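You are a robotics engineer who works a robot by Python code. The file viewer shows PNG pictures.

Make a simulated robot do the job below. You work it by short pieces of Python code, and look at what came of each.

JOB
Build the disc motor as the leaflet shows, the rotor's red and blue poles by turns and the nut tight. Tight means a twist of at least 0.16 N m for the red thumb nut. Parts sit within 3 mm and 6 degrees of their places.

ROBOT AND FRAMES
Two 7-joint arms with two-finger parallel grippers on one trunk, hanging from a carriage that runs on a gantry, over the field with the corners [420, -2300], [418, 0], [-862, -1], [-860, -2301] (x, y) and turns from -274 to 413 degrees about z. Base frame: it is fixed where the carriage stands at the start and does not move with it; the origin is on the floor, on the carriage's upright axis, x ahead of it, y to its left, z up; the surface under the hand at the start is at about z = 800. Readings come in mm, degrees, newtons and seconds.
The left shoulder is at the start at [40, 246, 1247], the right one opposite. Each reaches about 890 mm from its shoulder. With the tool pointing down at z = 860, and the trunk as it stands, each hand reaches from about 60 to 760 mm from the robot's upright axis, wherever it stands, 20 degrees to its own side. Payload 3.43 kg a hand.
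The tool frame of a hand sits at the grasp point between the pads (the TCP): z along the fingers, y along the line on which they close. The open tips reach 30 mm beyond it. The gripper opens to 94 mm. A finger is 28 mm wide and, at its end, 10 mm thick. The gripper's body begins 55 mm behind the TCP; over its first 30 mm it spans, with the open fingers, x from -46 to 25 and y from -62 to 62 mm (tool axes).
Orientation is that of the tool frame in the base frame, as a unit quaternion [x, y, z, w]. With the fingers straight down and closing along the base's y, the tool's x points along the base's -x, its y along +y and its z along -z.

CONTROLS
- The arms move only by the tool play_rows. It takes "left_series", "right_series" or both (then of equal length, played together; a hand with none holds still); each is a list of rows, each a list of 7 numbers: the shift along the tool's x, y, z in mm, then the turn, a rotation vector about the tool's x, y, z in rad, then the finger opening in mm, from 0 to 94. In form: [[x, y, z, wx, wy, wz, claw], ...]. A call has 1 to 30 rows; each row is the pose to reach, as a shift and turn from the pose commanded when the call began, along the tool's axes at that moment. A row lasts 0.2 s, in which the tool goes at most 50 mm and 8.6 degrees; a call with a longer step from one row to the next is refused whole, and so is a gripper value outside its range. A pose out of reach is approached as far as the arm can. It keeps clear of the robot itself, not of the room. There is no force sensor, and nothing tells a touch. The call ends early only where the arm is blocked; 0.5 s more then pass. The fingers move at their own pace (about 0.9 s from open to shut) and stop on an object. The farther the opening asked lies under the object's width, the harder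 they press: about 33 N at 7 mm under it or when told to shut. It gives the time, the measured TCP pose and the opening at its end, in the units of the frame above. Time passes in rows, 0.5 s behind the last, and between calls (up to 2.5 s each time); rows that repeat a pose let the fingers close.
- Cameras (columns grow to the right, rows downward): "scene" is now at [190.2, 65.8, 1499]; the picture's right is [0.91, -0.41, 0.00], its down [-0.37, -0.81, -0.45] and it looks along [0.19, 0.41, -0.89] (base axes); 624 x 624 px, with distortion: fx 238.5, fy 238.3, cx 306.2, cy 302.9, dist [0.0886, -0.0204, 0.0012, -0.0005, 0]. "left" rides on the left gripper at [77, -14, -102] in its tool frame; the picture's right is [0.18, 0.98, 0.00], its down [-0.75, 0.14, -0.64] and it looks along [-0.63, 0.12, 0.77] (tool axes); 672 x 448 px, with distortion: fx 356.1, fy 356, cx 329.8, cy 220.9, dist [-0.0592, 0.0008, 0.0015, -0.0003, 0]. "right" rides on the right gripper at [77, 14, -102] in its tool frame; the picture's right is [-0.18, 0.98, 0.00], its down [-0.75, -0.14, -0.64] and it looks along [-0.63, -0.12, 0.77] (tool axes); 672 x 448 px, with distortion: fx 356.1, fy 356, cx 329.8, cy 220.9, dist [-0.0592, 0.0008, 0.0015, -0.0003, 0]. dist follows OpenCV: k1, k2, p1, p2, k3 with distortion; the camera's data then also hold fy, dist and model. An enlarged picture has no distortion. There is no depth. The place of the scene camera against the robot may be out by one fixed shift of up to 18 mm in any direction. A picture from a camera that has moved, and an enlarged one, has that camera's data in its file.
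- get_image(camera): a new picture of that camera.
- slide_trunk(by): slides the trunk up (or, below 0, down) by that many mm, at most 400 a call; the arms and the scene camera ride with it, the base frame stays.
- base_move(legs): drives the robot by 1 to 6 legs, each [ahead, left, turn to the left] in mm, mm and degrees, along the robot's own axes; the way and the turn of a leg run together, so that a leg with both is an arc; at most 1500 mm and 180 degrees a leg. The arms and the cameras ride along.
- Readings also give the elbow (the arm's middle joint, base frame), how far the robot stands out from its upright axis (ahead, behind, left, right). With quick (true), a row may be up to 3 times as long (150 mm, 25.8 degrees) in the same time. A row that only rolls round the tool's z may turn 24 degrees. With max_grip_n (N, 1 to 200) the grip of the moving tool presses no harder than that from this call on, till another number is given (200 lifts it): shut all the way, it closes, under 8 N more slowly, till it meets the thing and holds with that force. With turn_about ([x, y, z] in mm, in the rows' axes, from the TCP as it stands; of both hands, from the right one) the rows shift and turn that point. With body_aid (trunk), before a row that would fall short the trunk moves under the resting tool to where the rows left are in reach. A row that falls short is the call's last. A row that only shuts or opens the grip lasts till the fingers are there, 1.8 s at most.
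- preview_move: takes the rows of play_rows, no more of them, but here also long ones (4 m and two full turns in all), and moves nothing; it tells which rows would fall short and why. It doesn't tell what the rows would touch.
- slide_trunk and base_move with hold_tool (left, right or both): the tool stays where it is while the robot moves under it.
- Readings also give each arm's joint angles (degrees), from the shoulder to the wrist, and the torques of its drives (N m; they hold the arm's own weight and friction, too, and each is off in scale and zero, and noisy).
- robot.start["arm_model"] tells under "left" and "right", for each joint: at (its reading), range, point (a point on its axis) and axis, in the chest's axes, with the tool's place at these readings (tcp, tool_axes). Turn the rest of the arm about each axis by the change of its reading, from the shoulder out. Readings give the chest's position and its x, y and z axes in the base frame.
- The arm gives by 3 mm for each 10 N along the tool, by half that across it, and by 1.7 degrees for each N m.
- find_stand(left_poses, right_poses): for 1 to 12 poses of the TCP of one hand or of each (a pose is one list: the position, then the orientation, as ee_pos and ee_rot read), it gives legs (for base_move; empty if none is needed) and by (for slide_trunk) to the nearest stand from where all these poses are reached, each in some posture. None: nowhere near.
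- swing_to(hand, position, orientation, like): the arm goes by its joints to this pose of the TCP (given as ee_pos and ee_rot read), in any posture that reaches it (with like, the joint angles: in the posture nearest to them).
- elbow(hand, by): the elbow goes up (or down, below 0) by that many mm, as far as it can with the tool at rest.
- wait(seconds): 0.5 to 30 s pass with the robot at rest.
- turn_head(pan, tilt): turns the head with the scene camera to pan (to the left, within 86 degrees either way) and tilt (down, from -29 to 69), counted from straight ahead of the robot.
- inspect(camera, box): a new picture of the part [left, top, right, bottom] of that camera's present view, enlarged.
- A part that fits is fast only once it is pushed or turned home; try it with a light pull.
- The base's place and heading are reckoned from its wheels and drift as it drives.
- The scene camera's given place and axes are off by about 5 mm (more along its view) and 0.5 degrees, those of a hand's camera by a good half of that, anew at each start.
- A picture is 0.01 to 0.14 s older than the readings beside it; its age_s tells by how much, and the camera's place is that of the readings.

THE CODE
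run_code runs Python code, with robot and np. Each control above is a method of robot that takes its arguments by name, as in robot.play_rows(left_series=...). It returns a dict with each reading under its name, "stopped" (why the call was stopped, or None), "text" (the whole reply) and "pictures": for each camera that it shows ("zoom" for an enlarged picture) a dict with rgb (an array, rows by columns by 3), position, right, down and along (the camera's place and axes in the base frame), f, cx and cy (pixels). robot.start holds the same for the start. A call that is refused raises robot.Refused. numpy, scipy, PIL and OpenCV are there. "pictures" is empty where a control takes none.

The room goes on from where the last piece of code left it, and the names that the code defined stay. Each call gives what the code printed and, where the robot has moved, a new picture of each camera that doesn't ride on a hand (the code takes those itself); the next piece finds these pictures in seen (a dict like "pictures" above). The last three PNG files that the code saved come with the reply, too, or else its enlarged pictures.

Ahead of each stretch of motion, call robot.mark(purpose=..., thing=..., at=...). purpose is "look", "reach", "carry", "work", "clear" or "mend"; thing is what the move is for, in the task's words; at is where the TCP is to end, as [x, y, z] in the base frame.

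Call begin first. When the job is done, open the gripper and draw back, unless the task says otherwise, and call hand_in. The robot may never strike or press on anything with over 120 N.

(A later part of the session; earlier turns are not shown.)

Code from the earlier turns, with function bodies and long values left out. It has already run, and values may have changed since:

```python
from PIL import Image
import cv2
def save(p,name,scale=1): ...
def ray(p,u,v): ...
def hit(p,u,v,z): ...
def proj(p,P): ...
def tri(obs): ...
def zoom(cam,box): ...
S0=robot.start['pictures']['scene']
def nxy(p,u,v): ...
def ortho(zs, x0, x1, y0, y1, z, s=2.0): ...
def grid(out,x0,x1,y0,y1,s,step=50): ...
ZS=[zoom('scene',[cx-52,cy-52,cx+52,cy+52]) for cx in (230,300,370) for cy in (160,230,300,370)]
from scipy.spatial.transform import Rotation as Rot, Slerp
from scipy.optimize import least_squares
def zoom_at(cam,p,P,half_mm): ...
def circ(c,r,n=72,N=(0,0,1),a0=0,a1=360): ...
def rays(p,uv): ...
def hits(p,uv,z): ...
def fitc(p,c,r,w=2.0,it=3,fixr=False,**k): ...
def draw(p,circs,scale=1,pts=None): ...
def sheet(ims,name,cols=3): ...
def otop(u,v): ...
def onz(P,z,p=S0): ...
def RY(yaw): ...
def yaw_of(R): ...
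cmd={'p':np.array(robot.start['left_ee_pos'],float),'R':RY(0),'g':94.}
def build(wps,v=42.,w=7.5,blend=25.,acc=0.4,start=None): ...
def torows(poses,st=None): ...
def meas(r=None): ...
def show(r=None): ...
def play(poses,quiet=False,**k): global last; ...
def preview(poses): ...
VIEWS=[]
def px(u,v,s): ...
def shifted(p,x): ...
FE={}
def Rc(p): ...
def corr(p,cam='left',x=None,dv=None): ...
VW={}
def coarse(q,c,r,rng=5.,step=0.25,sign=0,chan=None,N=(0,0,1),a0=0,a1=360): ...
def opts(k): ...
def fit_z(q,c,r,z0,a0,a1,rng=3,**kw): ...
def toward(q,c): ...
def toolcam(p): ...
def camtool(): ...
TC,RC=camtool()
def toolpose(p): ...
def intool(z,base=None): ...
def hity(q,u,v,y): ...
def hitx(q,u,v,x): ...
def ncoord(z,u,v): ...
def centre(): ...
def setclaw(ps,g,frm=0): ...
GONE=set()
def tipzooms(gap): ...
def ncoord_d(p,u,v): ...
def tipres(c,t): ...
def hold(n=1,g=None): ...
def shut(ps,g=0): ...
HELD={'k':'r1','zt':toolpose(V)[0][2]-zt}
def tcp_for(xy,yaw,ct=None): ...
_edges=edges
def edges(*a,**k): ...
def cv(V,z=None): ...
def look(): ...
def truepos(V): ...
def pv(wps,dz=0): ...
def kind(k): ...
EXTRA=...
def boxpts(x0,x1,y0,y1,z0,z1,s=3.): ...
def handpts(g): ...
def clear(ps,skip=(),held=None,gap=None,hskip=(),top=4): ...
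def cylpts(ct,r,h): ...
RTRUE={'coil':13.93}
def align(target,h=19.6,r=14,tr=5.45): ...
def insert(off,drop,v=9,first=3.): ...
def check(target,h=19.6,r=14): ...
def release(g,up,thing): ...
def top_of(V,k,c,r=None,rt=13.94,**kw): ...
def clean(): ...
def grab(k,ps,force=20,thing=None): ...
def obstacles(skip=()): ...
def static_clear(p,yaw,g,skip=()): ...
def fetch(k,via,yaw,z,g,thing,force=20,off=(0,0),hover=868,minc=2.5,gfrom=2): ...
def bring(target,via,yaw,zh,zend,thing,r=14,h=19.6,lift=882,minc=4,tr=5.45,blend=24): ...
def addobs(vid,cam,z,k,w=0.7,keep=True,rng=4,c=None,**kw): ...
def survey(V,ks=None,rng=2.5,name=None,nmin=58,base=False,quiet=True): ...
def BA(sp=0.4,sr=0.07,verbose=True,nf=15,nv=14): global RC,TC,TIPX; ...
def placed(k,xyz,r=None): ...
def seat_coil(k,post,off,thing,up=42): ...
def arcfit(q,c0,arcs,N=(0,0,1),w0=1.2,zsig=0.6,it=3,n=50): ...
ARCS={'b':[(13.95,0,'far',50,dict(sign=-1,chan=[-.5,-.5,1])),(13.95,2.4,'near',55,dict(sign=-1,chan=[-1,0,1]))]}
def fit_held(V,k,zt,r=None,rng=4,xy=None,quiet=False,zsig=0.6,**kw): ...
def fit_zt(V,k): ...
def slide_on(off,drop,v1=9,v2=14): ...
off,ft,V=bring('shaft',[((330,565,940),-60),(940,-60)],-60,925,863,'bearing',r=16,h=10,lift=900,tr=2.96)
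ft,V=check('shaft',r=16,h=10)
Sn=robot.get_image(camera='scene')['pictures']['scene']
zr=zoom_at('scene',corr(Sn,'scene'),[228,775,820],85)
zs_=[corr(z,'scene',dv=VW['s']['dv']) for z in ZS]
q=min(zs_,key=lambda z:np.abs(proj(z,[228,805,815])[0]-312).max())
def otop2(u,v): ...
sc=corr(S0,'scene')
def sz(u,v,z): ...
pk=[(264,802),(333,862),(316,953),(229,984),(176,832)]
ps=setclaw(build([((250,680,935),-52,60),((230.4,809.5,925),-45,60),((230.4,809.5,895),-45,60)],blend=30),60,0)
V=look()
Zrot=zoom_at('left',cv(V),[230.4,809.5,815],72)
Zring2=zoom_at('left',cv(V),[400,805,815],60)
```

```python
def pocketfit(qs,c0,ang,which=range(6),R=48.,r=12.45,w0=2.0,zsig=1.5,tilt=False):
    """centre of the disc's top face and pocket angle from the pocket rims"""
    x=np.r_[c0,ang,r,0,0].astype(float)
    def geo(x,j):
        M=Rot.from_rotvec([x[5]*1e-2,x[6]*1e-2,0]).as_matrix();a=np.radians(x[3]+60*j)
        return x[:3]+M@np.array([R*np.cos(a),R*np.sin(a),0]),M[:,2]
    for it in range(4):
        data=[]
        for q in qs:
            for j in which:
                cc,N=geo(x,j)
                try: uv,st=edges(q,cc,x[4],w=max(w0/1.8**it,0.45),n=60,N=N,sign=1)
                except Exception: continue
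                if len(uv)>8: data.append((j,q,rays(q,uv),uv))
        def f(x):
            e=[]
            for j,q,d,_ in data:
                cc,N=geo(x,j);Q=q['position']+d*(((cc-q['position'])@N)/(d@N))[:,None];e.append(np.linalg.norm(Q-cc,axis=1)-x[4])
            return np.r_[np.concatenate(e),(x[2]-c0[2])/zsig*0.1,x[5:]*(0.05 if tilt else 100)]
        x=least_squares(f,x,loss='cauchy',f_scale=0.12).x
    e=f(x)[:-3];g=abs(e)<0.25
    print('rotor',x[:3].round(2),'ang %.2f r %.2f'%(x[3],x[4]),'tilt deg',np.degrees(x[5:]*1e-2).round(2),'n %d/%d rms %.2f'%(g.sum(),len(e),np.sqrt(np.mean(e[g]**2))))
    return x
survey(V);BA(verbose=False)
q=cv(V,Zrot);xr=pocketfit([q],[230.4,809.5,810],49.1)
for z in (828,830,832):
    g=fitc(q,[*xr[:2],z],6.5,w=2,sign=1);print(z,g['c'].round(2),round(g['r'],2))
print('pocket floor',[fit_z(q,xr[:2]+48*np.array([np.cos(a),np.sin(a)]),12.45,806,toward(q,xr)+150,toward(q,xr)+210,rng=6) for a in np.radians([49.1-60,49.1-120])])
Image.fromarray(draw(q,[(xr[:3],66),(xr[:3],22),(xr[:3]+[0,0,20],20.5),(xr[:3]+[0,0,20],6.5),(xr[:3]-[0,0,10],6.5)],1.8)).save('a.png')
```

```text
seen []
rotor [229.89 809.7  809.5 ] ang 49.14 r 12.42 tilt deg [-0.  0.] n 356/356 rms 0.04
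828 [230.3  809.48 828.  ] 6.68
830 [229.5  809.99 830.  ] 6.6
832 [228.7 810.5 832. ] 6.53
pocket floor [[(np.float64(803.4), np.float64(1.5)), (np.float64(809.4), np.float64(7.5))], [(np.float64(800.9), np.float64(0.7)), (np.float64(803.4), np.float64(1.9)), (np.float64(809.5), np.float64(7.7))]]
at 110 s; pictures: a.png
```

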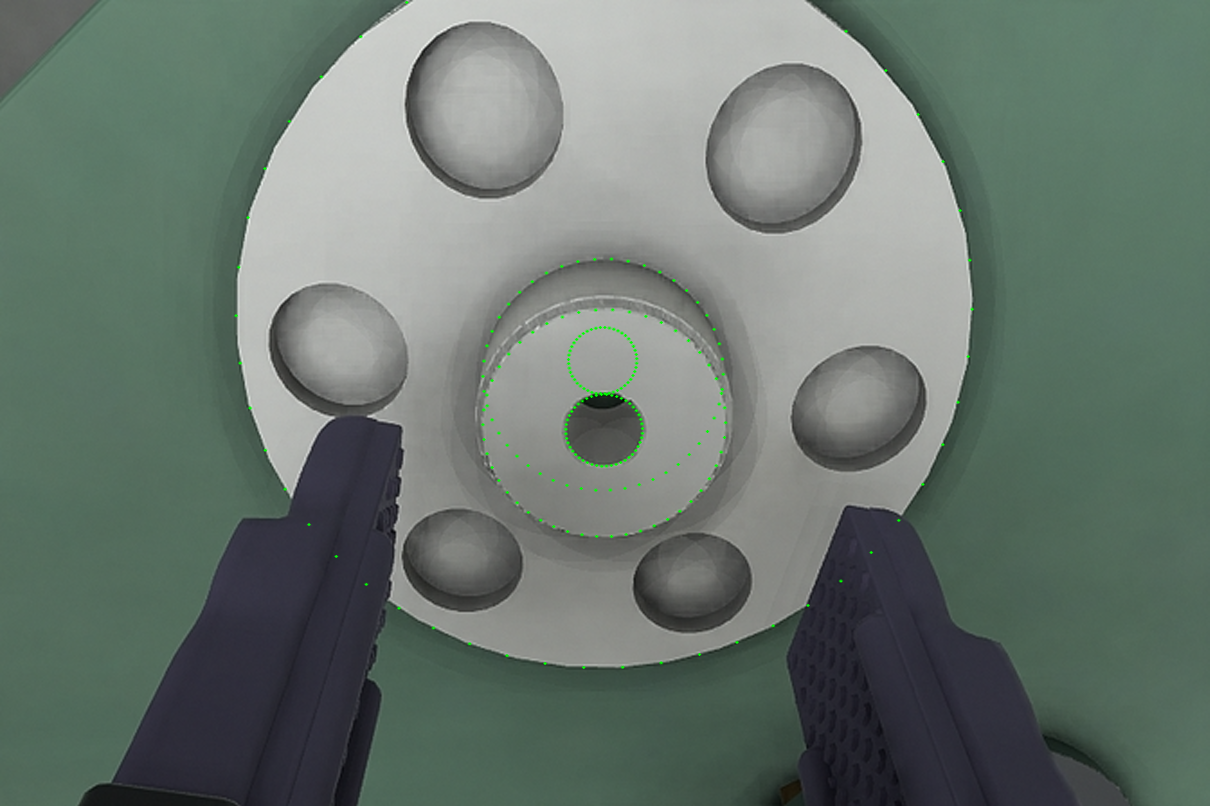

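```python
ps=setclaw(build([((229.9,809.7,842.5),-45,60,22)]),60)
play(shut(ps),max_grip_n=200)
V=look();del EXTRA['rotor'],EXTRA['hub']
def toolnow(V):
    dv=VW[V['vid']]['dv'];R=Rot.from_rotvec(dv[3:]).as_matrix()@toolpose(V)[1];return V['position']+dv[:3]-R@TC,R
def rotor_in_hand(V,c0,ang):
    P,R=toolnow(V);q=cv(V);x=pocketfit([q],c0,ang,tilt=True)
    N=Rot.from_rotvec([x[5]*1e-2,x[6]*1e-2,0]).as_matrix()[:,2]
    z=cv(V,zoom_at('left',q,x[:3]+N*19.5,25));g=fitc(z,x[:3]+N*19.5,6.62,w=1.5,sign=1)
    print('in tool',(R.T@(x[:3]-P)).round(2),'bore',g['c'].round(2),round(g['r'],2),(R.T@(g['c']-P)).round(2),'axis in tool',(R.T@N).round(4))
    return x,R.T@(x[:3]-P),g['c'],R.T@(g['c']-P)
x,ct,b,bt=rotor_in_hand(V,xr[:3],xr[3]);save(V,'g.png',1.5)
HELD.clear();HELD.update(k='rotor',ct=bt.copy(),zt=ct[2],ang=x[3])
yaw=-45-(x[3]-30);print('yaw',yaw)
t=tcp_for(FE['shaft'],yaw);p0=cmd['p']
ps=build([((p0[0],p0[1],900),-45,0),((250,690,950),-52,0),((*t,950),yaw,0),((*t,938),yaw,0,25)],v=36,blend=30)
print(preview(ps));assert clear(ps,held=np.vstack([cylpts(ct,66,10),cylpts(ct,50,10),cylpts(ct,10,10)]),gap=43)>4
robot.mark(purpose='carry',thing='rotor',at=[*t,879]);play(ps)
V=look();survey(V);BA();P,R=toolnow(V)
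x,ct2,b,bt2=rotor_in_hand(V,P+R@ct,30);print('true-cmd',(P-cmd['p']).round(2),'offset',(x[:3]-FE['shaft'][:3]).round(2),(b-FE['shaft'][:3]).round(2));save(V,'a.png',1.5)
```

```text
t 113.0 pos [231.3 809.9 842.6] err [1.4 0.2 0.1] rerr [ 0.    0.   -0.28] gap 43.2 stop None
   q [51.2, 81.5, -94.5, 42.2, -54.2, 26.1, 14.5] tq [7.23, 15.7, 3.83, -4.16, -0.02, 0.02, 0.01] chest 1291.1
rotor [230.1  810.35 809.3 ] ang 49.15 r 12.41 tilt deg [-0.03  0.03] n 249/251 rms 0.06
in tool [ 0.74 -0.18 33.46] bore [230.29 810.28 828.8 ] 6.67 [ 0.54 -0.08 13.96] axis in tool [-8.e-04  9.e-04 -1.e+00]
yaw -64.15392909512488
every row is in reach
clear [('held:stud', 8.0), ('held:shaft', 19.5), ('table', 19.9), ('stud', 27.5)]
t 116.1 pos [273.8 524.2 937.3] err [ 1.1 -0.2 -0.7] rerr [ 0.26 -0.02  0.24] gap 43.2 stop None
   q [65.3, 100.5, -85.6, 117.7, -70.2, -5.4, 42.6] tq [5.57, 7.33, 7.77, 0.4, -0.1, -0.14, 0.07] chest 1288.5
seen []
cam in tool [  80.73  -18.67 -105.28] [ 0.14  0.02 -0.31] centre [272.32 524.83 834.96] shaft [272.4  524.84 886.9    2.96] view [0.46 0.16 0.88] [-0.01 -0.18 -0.04]
rotor [272.84 524.49 904.46] ang 30.33 r 12.41 tilt deg [ 0.21 -0.04] n 245/246 rms 0.04
in tool [ 0.73 -0.22 33.44] bore [273.05 524.36 923.96] 6.61 [ 0.56 -0.02 13.94] axis in tool [-0.0011  0.0012 -1.    ]
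true-cmd [ 0.57 -0.57 -0.1 ] offset [ 0.44 -0.35 17.56] [ 0.65 -0.48 37.06]
at 116 s; pictures: scene, g.png, a.png
```

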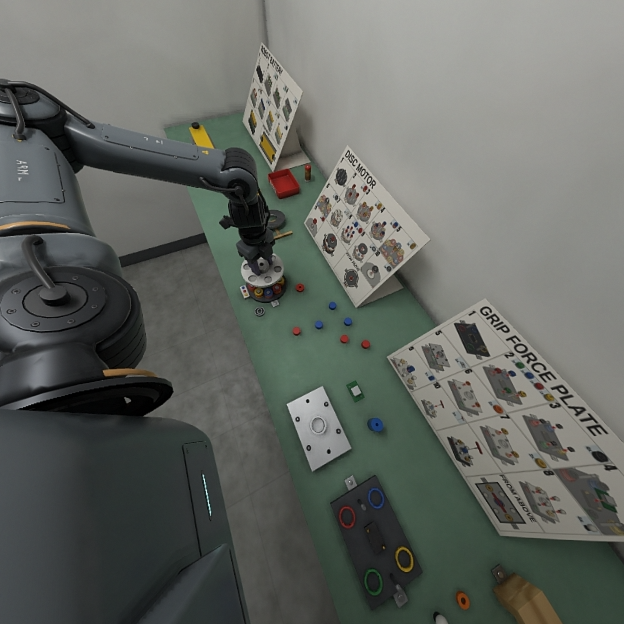

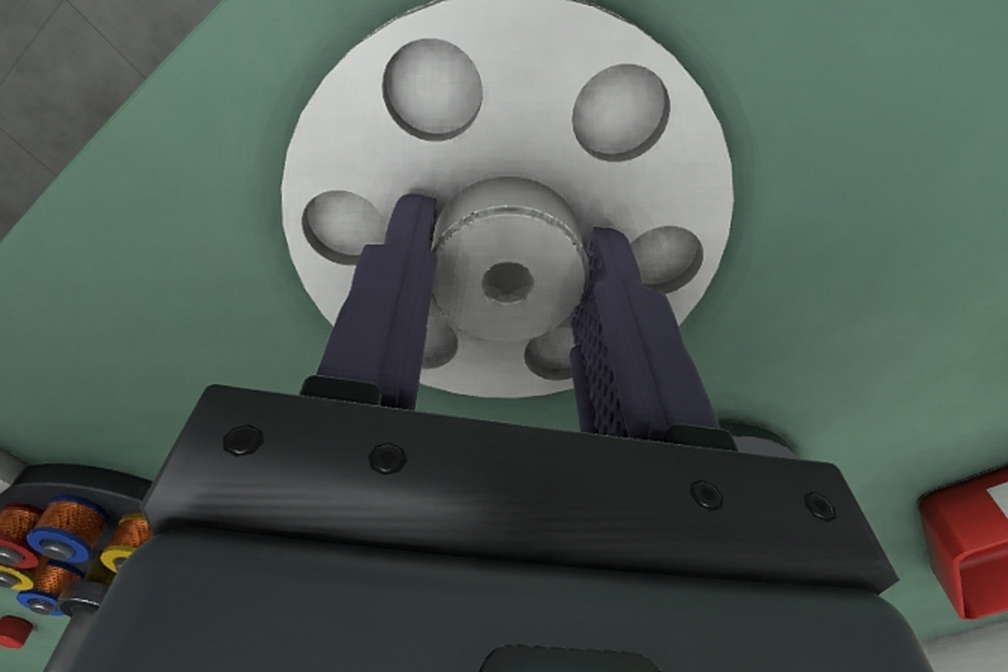

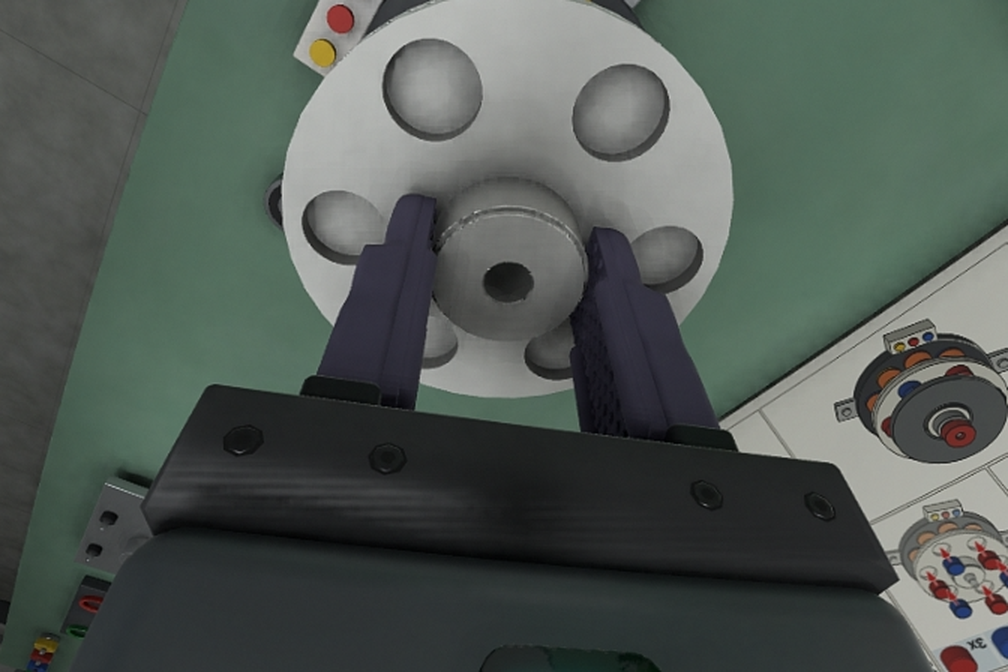

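```python
DOT={'rd':([194.3,524.3,816],[1,-.5,-.2]),'yd':([194.3,509.3,816],[.6,.6,-.8])}
for k,(c,ch) in DOT.items():
    for Vv in VIEWS[-9:]:
        try:
            q=cv(Vv);u=proj(q,c)[0]
            if not(15<u[0]<660 and 10<u[1]<200): continue
            g=fitc(q,coarse(q,np.array(c),4.9,rng=2.5,sign=-1,chan=ch),4.9,w=1,sign=-1,chan=ch);print(k,Vv['vid'],g['c'].round(2),round(g['r'],2),g['n'])
        except Exception as e: print(k,Vv['vid'],e)
```

```text
rd 42 [194.2  524.48 816.  ] 4.84 90
rd 46 [194.26 524.53 816.  ] 4.8 90
rd 50 [194.68 524.79 816.  ] 4.62 90
yd 42 [194.17 509.43 816.  ] 4.88 90
yd 43 [194.15 509.59 816.  ] 4.77 90
yd 45 [194.14 509.61 816.  ] 4.74 90
yd 46 [194.2  509.49 816.  ] 4.86 90
yd 47 [194.14 509.58 816.  ] 4.76 90
yd 50 [194.63 509.87 816.  ] 4.74 90
at 116 s; pictures: none, as the robot has not moved
```

```python
slide_on(np.array([0.0,-0.65]),904.46-844.6,v1=9,v2=10)
V=look();survey(V);BA();P,R=toolnow(V)
x,ct2,b,bt2=rotor_in_hand(V,P+R@ct,30);print('true-cmd',(P-cmd['p']).round(2),'offset',(x[:3]-FE['shaft'][:3]).round(2));save(V,'a.png',1.5)
Sn=robot.get_image(camera='scene')['pictures']['scene'];save(zoom_at('scene',corr(Sn,'scene'),[272,525,835],85),'b.png',1.5)
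```

```text
t 118.0 pos [272.4 525.  879.6] err [-0.3 -0.   1.5] rerr [ 0.1  -0.06  0.24] gap 43.2 stop None
   q [59.9, 96.1, -91.1, 112.5, -59.9, -8.6, 40.2] tq [6.32, 8.52, 7.75, 0.3, 0.29, -0.56, -0.02] chest 1288.5
seen ['bear2']
cam in tool [  80.72  -18.69 -105.3 ] [ 0.14  0.02 -0.31] centre [272.32 524.83 834.98] shaft [272.4  524.84 886.92   2.96] view [ 1.74  0.75 -0.3 ] [ 0.08 -0.04  0.03]
rotor [272.57 525.47 845.49] ang 30.41 r 12.41 tilt deg [0.02 0.14] n 245/246 rms 0.04
in tool [ 0.73 -0.27 33.41] bore [273.08 525.08 864.99] 7.11 [1.600e-01 1.000e-02 1.391e+01] axis in tool [-0.001   0.0013 -1.    ]
true-cmd [ 0.44 -0.11  0.76] offset [  0.17   0.62 -41.44]
at 118 s; pictures: scene, a.png, b.png
```

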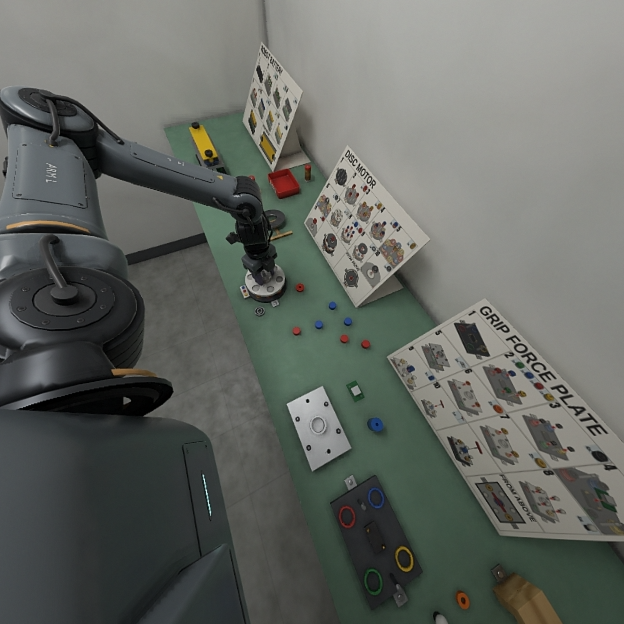

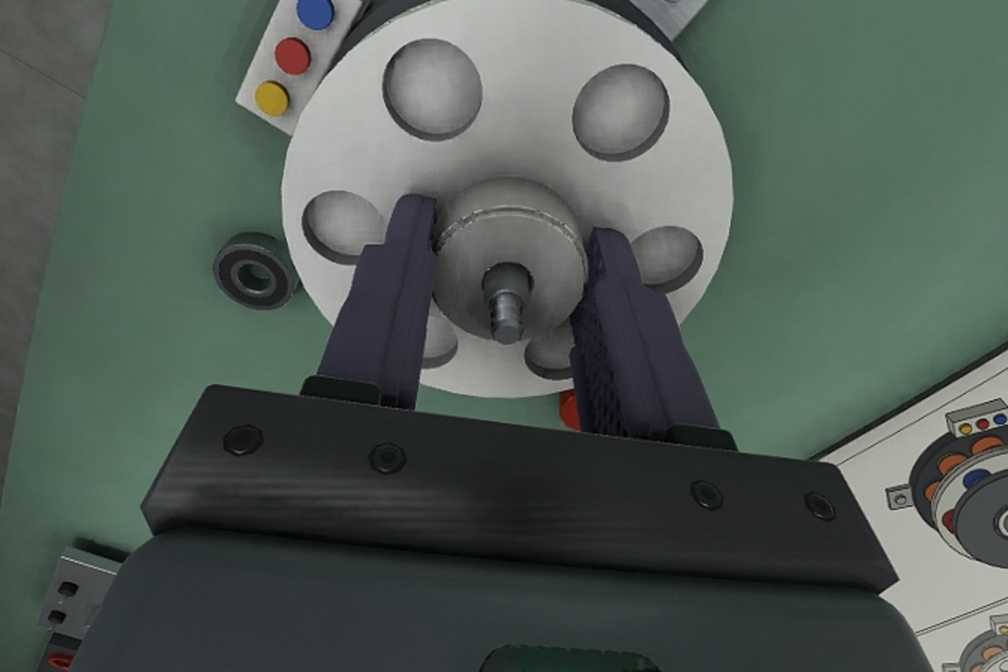

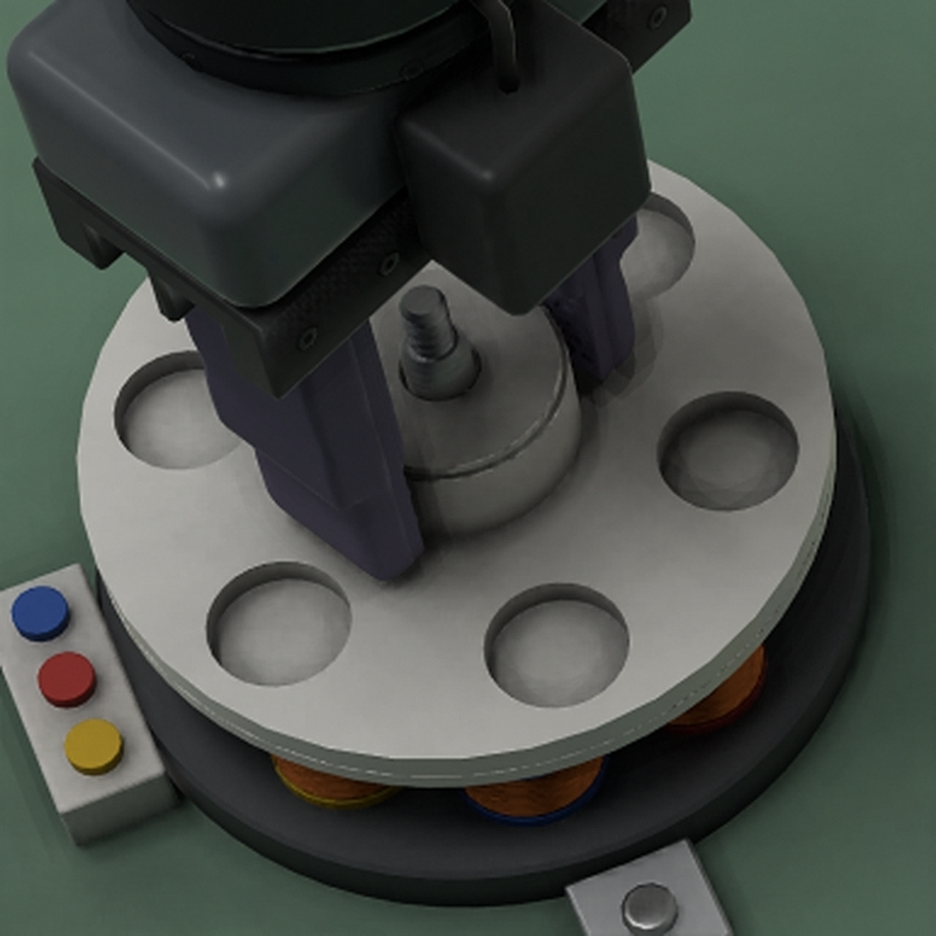

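```python
GONE.update([k for k in FE if k.endswith('_') or kind(k)=='post'])
for k in ('r1','r2','r3','y1','y3','sleeve','bearingA'): EXTRA.pop(k,None)
V=release(53,50,'rotor');survey(V);BA();save(V,'b.png',1.5)
ROT=pocketfit([cv(V)],[*FE['shaft'][:2],845.4],30.4,tilt=True)
EXTRA['rotor']=(*FE['shaft'][:2],66,845.6);EXTRA['hub']=(*FE['shaft'][:2],22,865.2)
for k in FE:
    if kind(k)=='pole': print(k,FE[k].round(2))
ARCS['pole']=[(11.85,-0.5,'far',50,dict(sign=-1)),(11.85,14.4,'near',50,dict(sign=-1))]
def polecol(k):
    ch=[1,-.8,-.2] if k[1]=='r' else [-.4,-.6,1]
    for a in ARCS['pole']: a[4]['chan']=ch
RTRUE['pole']=11.9
polecol('pb1')
V,ft=fetch('pb1',[((320,475,928),-68)],-75,837,38,'blue pole',gfrom=2,hover=872)
Image.fromarray(draw(ft['q'],[],1.5,ft['uv'])).save('g.png')
```

```text
t 120.0 pos [272.9 524.6 929.7] err [ 0.2 -0.4  1.6] rerr [ 0.    0.   -0.01] gap 53.5 stop None
   q [65.0, 100.2, -86.6, 117.0, -69.0, -5.6, 41.7] tq [5.41, 7.03, 7.55, 0.36, -0.15, 0.0, -0.06] chest 1286.7
seen ['bear2']
cam in tool [  80.73  -18.67 -105.27] [ 0.14  0.02 -0.31] centre [272.32 524.83 834.97] shaft [272.4  524.84 886.92   2.96] view [-0.12 -0.06  0.07] [ 0.07 -0.02  0.01]
rotor [272.58 525.2  844.86] ang 29.87 r 12.42 tilt deg [0.03 0.17] n 333/333 rms 0.06
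pr3 [296.74 321.63 814.93  11.98]
pb3 [371.03 311.09 814.9   11.97]
pb1 [442.99 353.88 814.91  11.97]
pb2 [461.42 281.99 814.91  11.97]
pr1 [473.75 193.62 814.92  11.97]
pr2 [422.31 235.91 814.92  11.97]
clear [('table', 7.0), ('pb1', 7.0), ('stud', 20.0), ('shaft', 27.2)]
t 123.4 pos [443.  353.4 837.8] err [ 0.  -0.5  0.8] rerr [-0.09  0.07  0.27] gap 22.8 stop None
   q [64.8, 57.3, -89.0, 93.8, -70.3, -14.5, 49.0] tq [16.0, 5.13, 8.48, 2.14, -0.07, -0.09, -0.01] chest 1292.0
seen ['pb3']
held pb1 world [443.69 352.08 812.1 ] tool [-2.07  0.17 24.81] rms 0.06 n 97/98
at 123 s; pictures: scene, b.png, g.png
```

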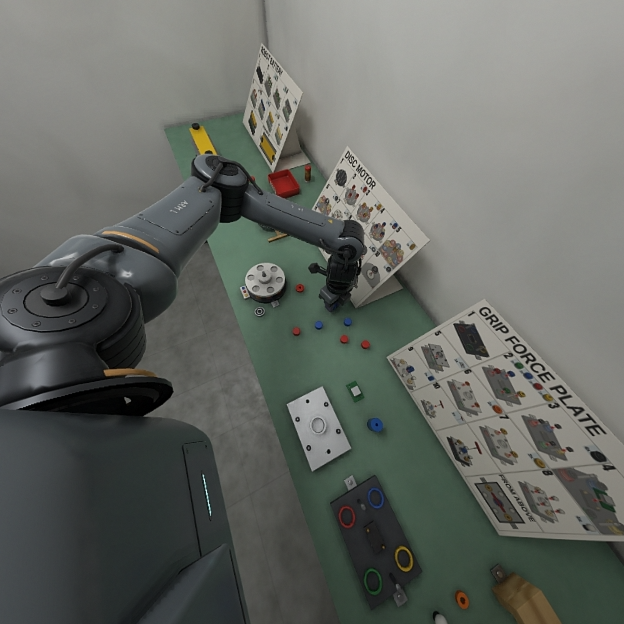

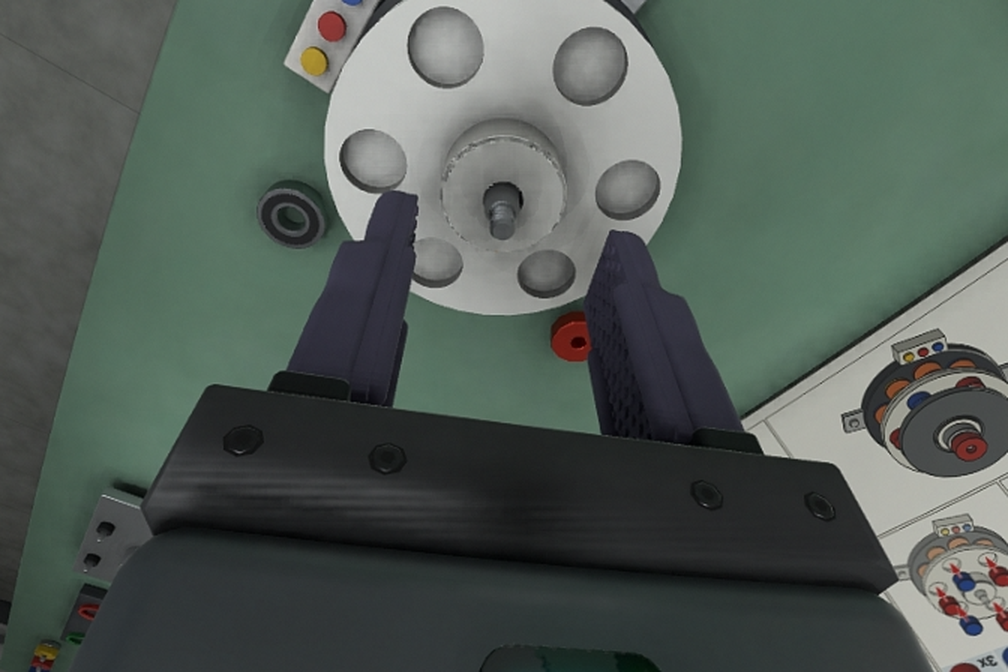

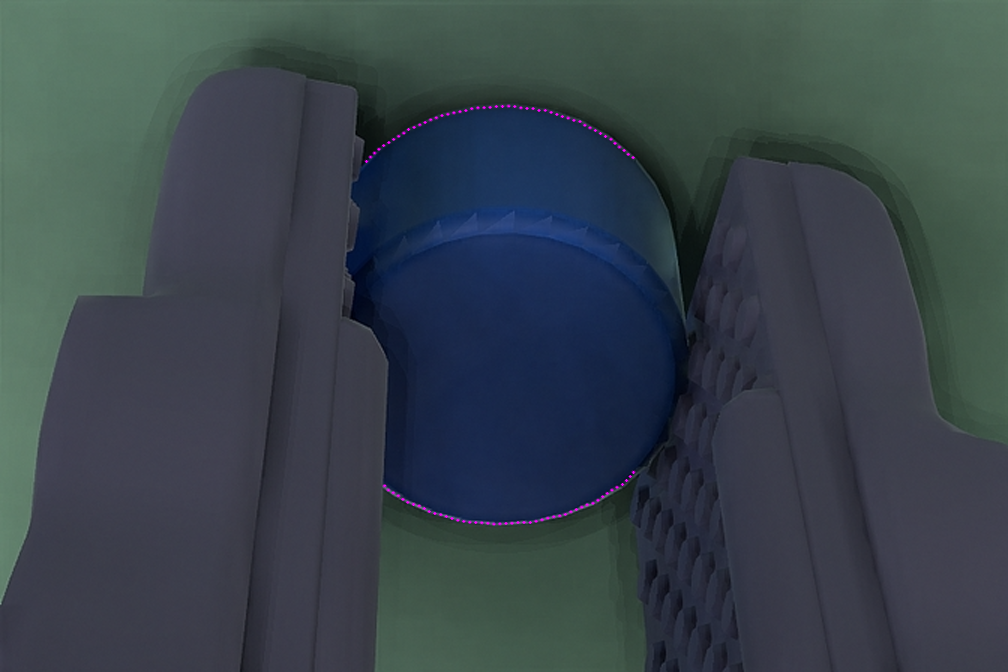

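```python
V=HELD['V'];z0=truepos(V)[2]-FE['pb1'][2];print(z0,FE['pb1'])
for a,b in((0,14),(0.2,13.8),(0.4,13.6),(0,13.3)):
    ARCS['pole']=[(11.97,a,'far',50,dict(sign=-1)),(11.97,b,'near',50,dict(sign=-1))];polecol('pb1');HELD['ct']=np.array([-0.5,0,z0])
    ft=fit_held(V,'pb1',z0,zsig=3)
q=ft['q'];print(fit_z(q,ft['c'],11.0,815,toward(q,ft['c'])-30,toward(q,ft['c'])+30,rng=4))
```

```text
22.032768611164784 [442.98644208 353.87696087 814.91076408  11.96845296]
held pb1 world [443.37 352.69 813.31] tool [-1.41e+00  2.00e-02  2.36e+01] rms 0.07 n 96/97
held pb1 world [443.09 353.2  814.29] tool [-0.84 -0.11 22.62] rms 0.06 n 95/97
held pb1 world [442.84 353.7  815.23] tool [-0.29 -0.23 21.68] rms 0.07 n 95/97
held pb1 world [442.9  353.58 814.66] tool [-0.42 -0.21 22.26] rms 0.07 n 95/97
[(np.float64(812.6), np.float64(1.8)), (np.float64(813.8), np.float64(2.1)), (np.float64(816.1), np.float64(5.3))]
at 123 s; pictures: 992_zoom.png, 993_zoom.png, 994_zoom.png
```

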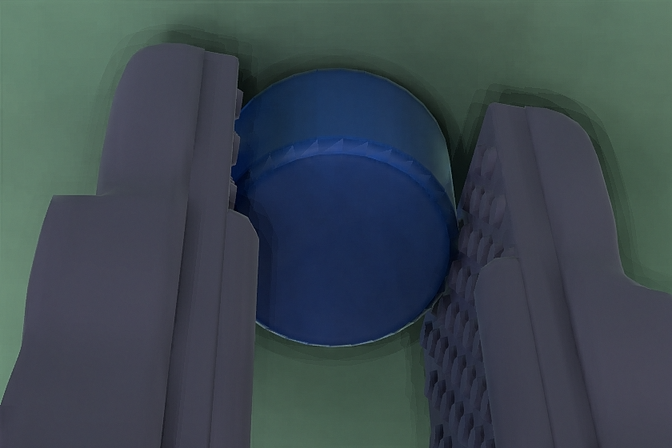

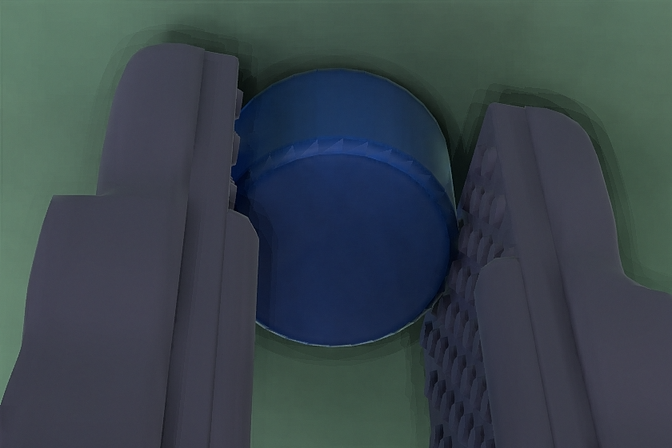

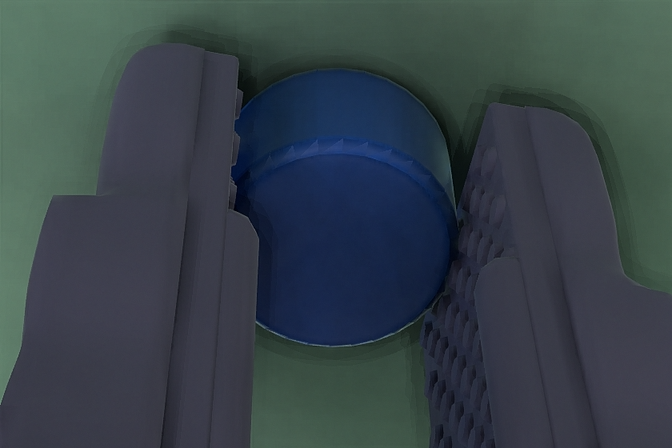

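```python
ARCS['pole']=[(11.97,0.28,'far',50,dict(sign=-1)),(11.97,13.72,'near',50,dict(sign=-1))];polecol('pb1')
HELD['zt']=z0;ft=fit_zt(V,'pb1')
ROT=ROT.copy();FILLED={}
def pocket(j,x=None):
    x=ROT if x is None else x;a=np.radians(x[3]+60*j);return x[:3]+48*np.array([np.cos(a),np.sin(a),0])
def rotor_now(V,skip=()):
    """rotor's place from the free pockets and the stud, in this picture"""
    q=cv(V);qs=[];wh=[]
    for j in range(6):
        if j in FILLED or j in skip: continue
        u,v=proj(q,pocket(j))[0]
        if 10<u<660 and 8<v<245: wh.append(j)
    return pocketfit([q],ROT[:3],ROT[3],which=wh,zsig=0.4,w0=1.6),wh
def bring_pole(j,via,yaw,thing):
    k=HELD['k'];p0=cmd['p'];t=tcp_for(pocket(j),yaw);zh=ROT[2]+7+15+HELD['zt']
    wps=[((p0[0],p0[1],885),cmd['R'],0)]+[(p,yw,0) for p,yw in via]+[((*t,zh+16),yaw,0),((*t,zh),yaw,0,30)]
    ps=build(wps,blend=24);msg=preview(ps);assert 'every row is in reach' in msg,msg
    assert clear(ps,held=cylpts(HELD['ct']-[0,0,1],12,16),gap=23)>4
    robot.mark(purpose='carry',thing=thing,at=[*t,zh-13]);play(ps)
    return align_pole(j)
def align_pole(j):
    V=look();survey(V);BA(verbose=False);ft=fit_held(V,HELD['k'],HELD['zt'],zsig=0.3)
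    x,wh=rotor_now(V,skip=(j,));bot=ft['c']+ft['R'][:,2]*15.0;off=bot-pocket(j,x)
    print('pockets',wh,'offset',off.round(2),'by earlier fit',(bot-pocket(j)).round(2),'true-cmd',(ft['P']-cmd['p']).round(2))
    Image.fromarray(draw(ft['q'],[(pocket(j,x),12.42)],1.5,ft['uv'])).save('h.png');save(V,'a.png',1.5);HELD['ct']=ft['ct'].copy()
    return off,x,V
off,xn,V=bring_pole(1,[((345,560,908),-88)],-90,'blue pole')
```

```text
held pb1 world [442.99 353.41 814.69] tool [-0.61 -0.16 22.23] rms 0.07 n 95/97
clear [('held:rotor', 6.3), ('rotor', 13.5), ('hub', 13.8), ('held:hub', 14.1)]
t 126.2 pos [273.4 573.3 890.1] err [ 0.5 -0.5  1. ] rerr [0.16 0.   0.24] gap 22.8 stop None
   q [62.2, 97.8, -91.4, 105.7, -61.1, -4.2, 7.0] tq [5.76, 9.29, 7.88, 0.77, 0.01, -0.2, 0.08] chest 1289.2
seen []
held pb1 world [273.14 572.87 867.76] tool [-0.57 -0.14 22.24] rms 0.06 n 95/97
rotor [271.32 525.47 845.41] ang 29.96 r 12.37 tilt deg [-0.  0.] n 67/71 rms 0.04
pockets [0, 2] offset [ 1.77 -0.53  7.35] by earlier fit [ 0.43 -0.26  7.89] true-cmd [ 0.43 -0.48  0.91]
at 126 s; pictures: scene, h.png, a.png
```

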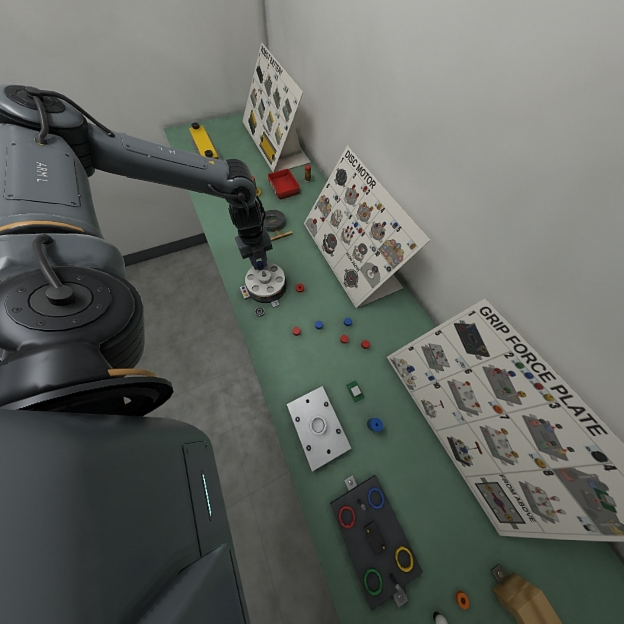

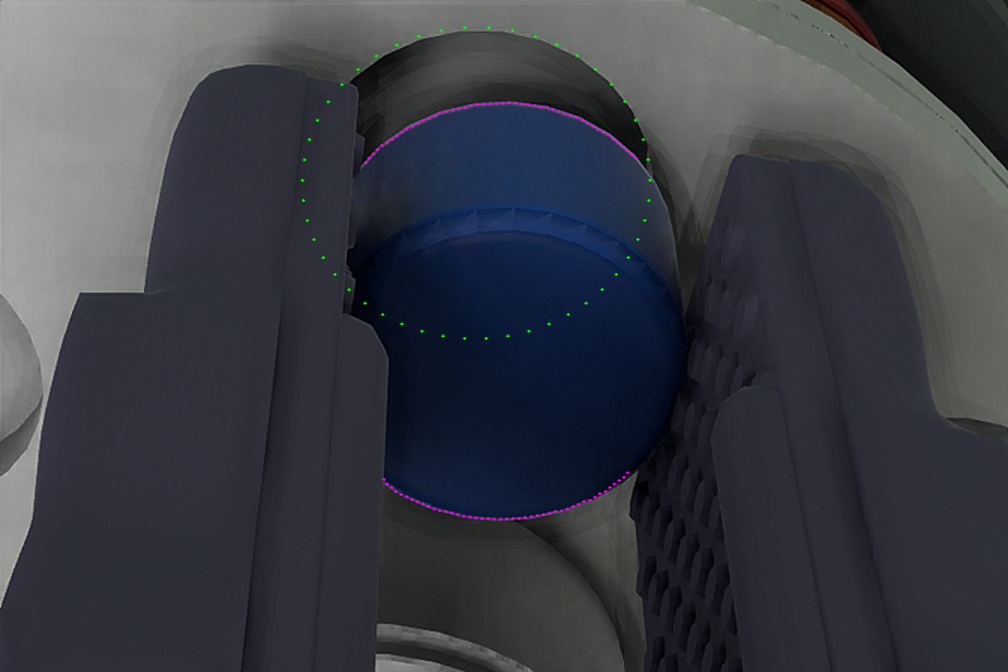

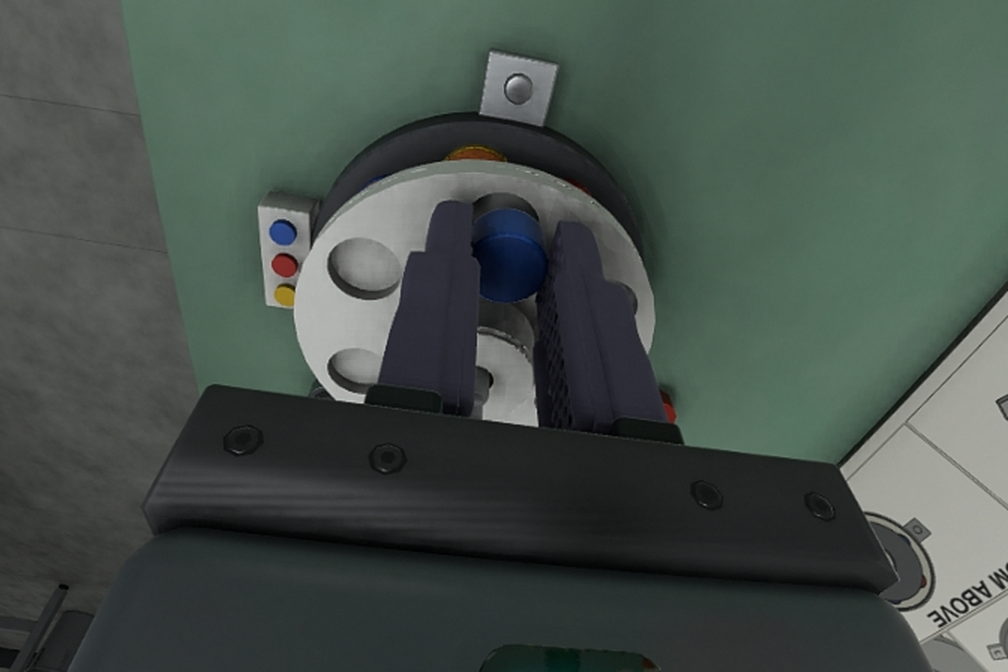

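```python
def hidden(q,V,uv,held=None):
    """True where a pixel lies on the fingers, the gripper's body or the held part"""
    P,R=toolnow(V);g=V['gap'];m=np.zeros(len(uv),bool);polys=[]
    for s in(-1,1):
        polys.append([(x,s*y,z) for x in(-14.5,14.5) for y in(g/2-1.2,g/2+11) for z in(0,30.5)])
        polys.append([(x,s*y,z) for x in(-15,15.5) for y in(g/2-1.8,g/2+16.5) for z in(-50,3)])
    polys.append([(x,y,z) for x in(-10,26) for y in(-54,54) for z in(-70,-54)])
    if held is not None: polys.append(held)
    for pl in polys:
        h=cv2.convexHull(proj(q,np.array(pl,float)@R.T+P).astype(np.float32))
        m|=np.array([cv2.pointPolygonTest(h,(float(a),float(b)),False)>=0 for a,b in uv])
    return m
def rotor_fit(V,held=None,x0=None,zsig=0.5):
    x0=ROT if x0 is None else x0;x=np.r_[x0[:4]].astype(float);q0=cv(V);Z={}
    hub=np.vstack([circ([x[0],x[1],x[2]+dz],22.6,24)[0] for dz in(0,20)]+[circ([x[0],x[1],887.5],5,8)[0]])
    occ=[hub]+[np.vstack([circ(pocket(j,x)+[0,0,dz],12.8,24)[0] for dz in(0,10.5)]) for j in FILLED]
    for j in range(6):
        u,v=proj(q0,pocket(j,x))[0]
        if j not in FILLED and 5<u<667 and 0<v<280: Z[j]=cv(V,zoom_at('left',q0,pocket(j,x),19))
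    for it in range(4):
        data=[]
        for j,q in Z.items():
            try: uv,st=_edges(q,pocket(j,x),12.42,w=max(2.2/1.8**it,0.45),n=72,sign=1)
            except Exception: continue
            if len(uv)<5: continue
            m=hidden(q,V,uv,held)|(st<0.25)
            for o in occ:
                h=cv2.convexHull(proj(q,o).astype(np.float32));m|=np.array([cv2.pointPolygonTest(h,(float(a),float(b)),False)>=0 for a,b in uv])
            if (~m).sum()>4: data.append((j,q,rays(q,uv[~m]),uv[~m]))
        def f(x):
            e=[]
            for j,q,d,_ in data:
                cc=pocket(j,x);Q=q['position']+d*((cc[2]-q['position'][2])/d[:,2])[:,None];e.append(np.linalg.norm(Q-cc,axis=1)-12.42)
            return np.r_[np.concatenate(e),(x[2]-x0[2])/zsig*0.15,(x[:2]-x0[:2])/0.7*0.15,(x[3]-x0[3])/1.0*0.15]
        x=least_squares(f,x,loss='cauchy',f_scale=0.12).x
    e=f(x)[:-4];g=abs(e)<0.25
    print('rotor',x[:3].round(2),'ang %.2f'%x[3],{d[0]:len(d[2]) for d in data},'n %d/%d rms %.2f'%(g.sum(),len(e),np.sqrt(np.mean(e[g]**2))))
    return x
def align_pole(j,V=None):
    if V is None: V=look();survey(V);BA(verbose=False)
    ft=fit_held(V,HELD['k'],HELD['zt'],zsig=0.3)
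    x=rotor_fit(V,held=cylpts(ft['ct']-[0,0,1],12.4,16));bot=ft['c']+ft['R'][:,2]*15.0;off=bot-pocket(j,x)
    print('offset',off.round(2),'by earlier fit',(bot-pocket(j)).round(2),'true-cmd',(ft['P']-cmd['p']).round(2))
    Image.fromarray(draw(ft['q'],[(pocket(j,x),12.42)],1.5,ft['uv'])).save('h.png');save(V,'a.png',1.5);HELD['ct']=ft['ct'].copy()
    return off,x,V
off,xn,V=align_pole(1,V)
```

```text
held pb1 world [273.14 572.87 867.75] tool [-0.57 -0.14 22.25] rms 0.06 n 94/97
rotor [271.54 525.3  845.51] ang 29.95 {1: 23, 2: 56, 3: 29} n 108/108 rms 0.03
offset [ 1.55 -0.36  7.24] by earlier fit [ 0.43 -0.26  7.89] true-cmd [ 0.43 -0.48  0.91]
at 126 s; pictures: h.png, a.png
```

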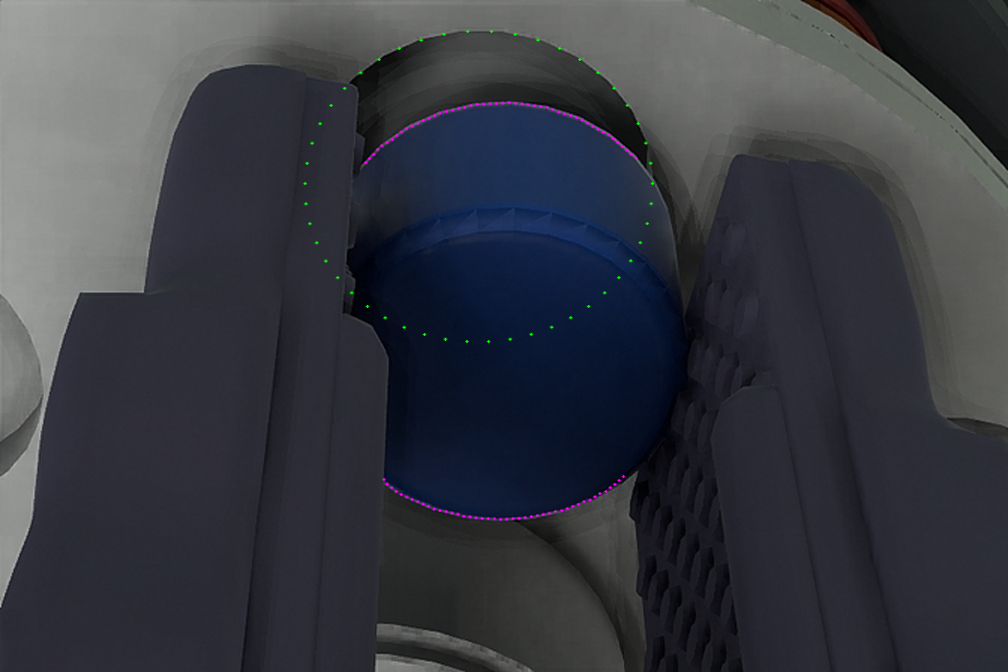

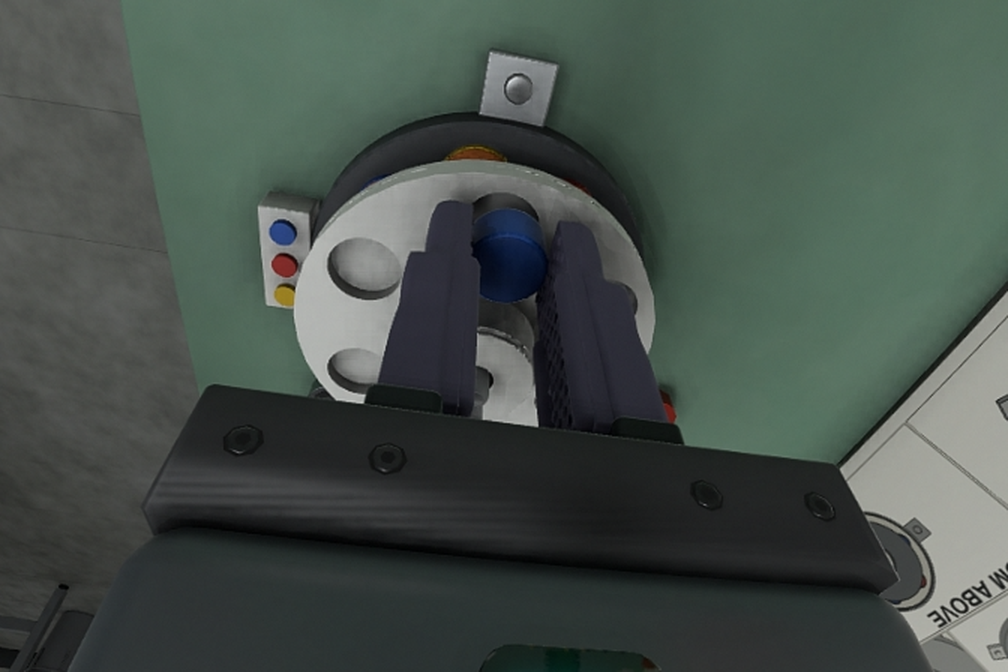

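```python
def seat_pole(j,off):
    insert(off,off[2]+6.1+0.2,v=6,first=2.5)
    V=look();survey(V);BA(verbose=False);ft=fit_held(V,HELD['k'],HELD['zt'],zsig=0.3)
    x=rotor_fit(V,held=cylpts(ft['ct']-[0,0,1],12.4,16));P,R=toolnow(V)
    bot=P+R@(HELD['ct']+[0,0,15.0]);d=bot-pocket(j,x)
    print('bottom-pocket rim',d.round(2),'true-cmd',(P-cmd['p']).round(2))
    Image.fromarray(draw(ft['q'],[(pocket(j,x),12.42)],1.5)).save('h.png')
    return d,V
d,V=seat_pole(1,off)
```

```text
t 127.2 pos [271.5 573.8 877. ] err [ 0.2 -0.4  1.4] rerr [0.08 0.08 0.24] gap 22.8 stop None
   q [60.9, 97.0, -92.6, 104.6, -58.7, -4.4, 6.6] tq [5.32, 8.49, 6.96, 0.4, 0.15, -0.34, -0.03] chest 1289.3
seen []
held pb1 world [271.71 573.34 854.64] tool [-0.51 -0.25 22.2 ] rms 0.10 n 72/91
rotor [272.56 525.19 845.79] ang 29.90 {2: 50, 3: 13} n 63/63 rms 0.03
bottom-pocket rim [-0.81  0.12 -6.2 ] true-cmd [ 0.64 -0.38  1.3 ]
at 127 s; pictures: scene, h.png
```

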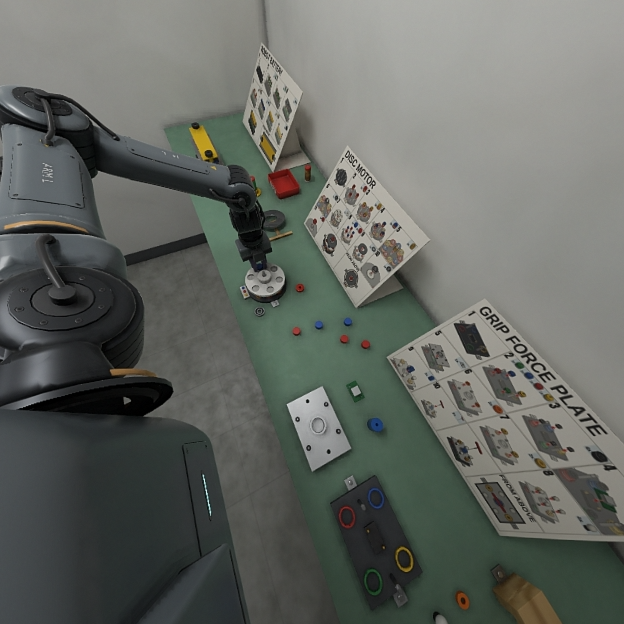

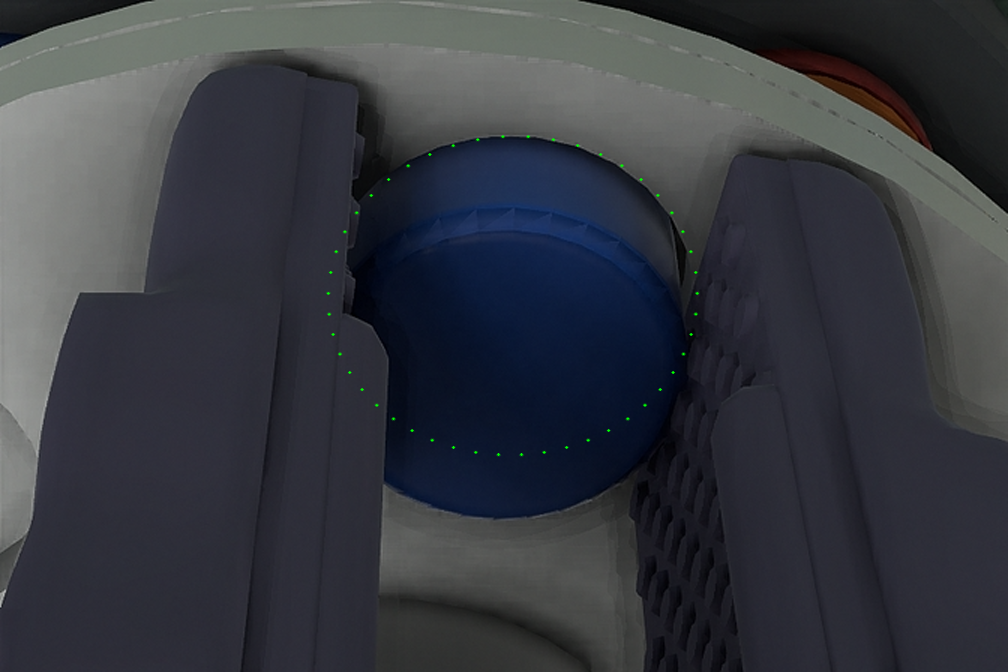

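```python
def leave_pole(j,thing,up=26):
    k=HELD['k'];V=release(30.5,up,thing);FILLED[j]=k;EXTRA['pole%d'%j]=(*pocket(j)[:2],12,855.3)
    survey(V);BA(verbose=False);x=rotor_fit(V);save(V,'b.png',1.5)
    if abs(x[3]-ROT[3])>0.3: print('rotor turned',x[3]-ROT[3])
    ROT[3]=0.5*(ROT[3]+x[3]) if abs(x[3]-ROT[3])<0.3 else x[3]
    return V
ROT[2]=845.3
V=leave_pole(1,'blue pole')
p0=cmd['p'];polecol('pr3')
V,ft=fetch('pr3',[((p0[0],p0[1],932),-90),((283,470,932),-90)],-90,837,38,'red pole',gfrom=4,hover=872)
Image.fromarray(draw(ft['q'],[],1.5,ft['uv'])).save('g.png');assert ft['n']>70
off,xn,V=bring_pole(4,[],-90,'red pole')
```

```text
t 128.7 pos [270.9 573.8 902.5] err [-0.4 -0.4  0.9] rerr [ 0.    0.   -0.08] gap 30.8 stop None
   q [64.6, 99.5, -91.1, 107.1, -63.8, -3.6, 6.7] tq [5.3, 7.97, 8.38, 0.28, -0.07, -0.08, -0.02] chest 1288.1
seen []
rotor [272.31 524.98 845.45] ang 29.71 {0: 9, 2: 44, 3: 17, 5: 18} n 88/88 rms 0.03
clear [('pr3', 7.0), ('table', 7.0), ('stud', 16.3), ('hub', 21.0)]
t 132.8 pos [296.4 322.4 837.9] err [-0.3  0.8  0.9] rerr [ 0.    0.   -0.16] gap 22.8 stop None
   q [59.0, 69.4, -94.2, 122.5, -66.3, -26.5, 47.8] tq [11.09, 5.65, 6.63, 3.48, -0.12, -0.05, 0.0] chest 1292.3
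seen ['pb3', 'pb2']
held pr3 world [296.76 321.55 814.78] tool [-0.83 -0.05 22.67] rms 0.07 n 95/97
clear [('held:rotor', 6.7), ('hub', 12.7), ('held:hub', 13.6), ('rotor', 14.4)]
t 134.9 pos [272.7 478.3 890.4] err [0.2 0.3 0.4] rerr [ 0.    0.   -0.16] gap 22.8 stop None
   q [60.4, 94.8, -89.0, 120.2, -63.8, -11.9, 22.6] tq [6.61, 8.06, 7.22, 2.01, 0.06, -0.22, 0.04] chest 1287.2
seen ['bear2', 'nut']
held pr3 world [273.07 477.7  868.14] tool [-0.78 -0.09 22.54] rms 0.05 n 95/97
rotor [272.69 525.01 845.32] ang 29.64 {0: 43, 3: 72, 4: 23, 5: 72} n 209/210 rms 0.03
offset [0.66 0.7  7.82] by earlier fit [0.64 0.51 7.84] true-cmd [0.72 0.43 0.71]
at 135 s; pictures: scene, g.png, h.png, a.png
```

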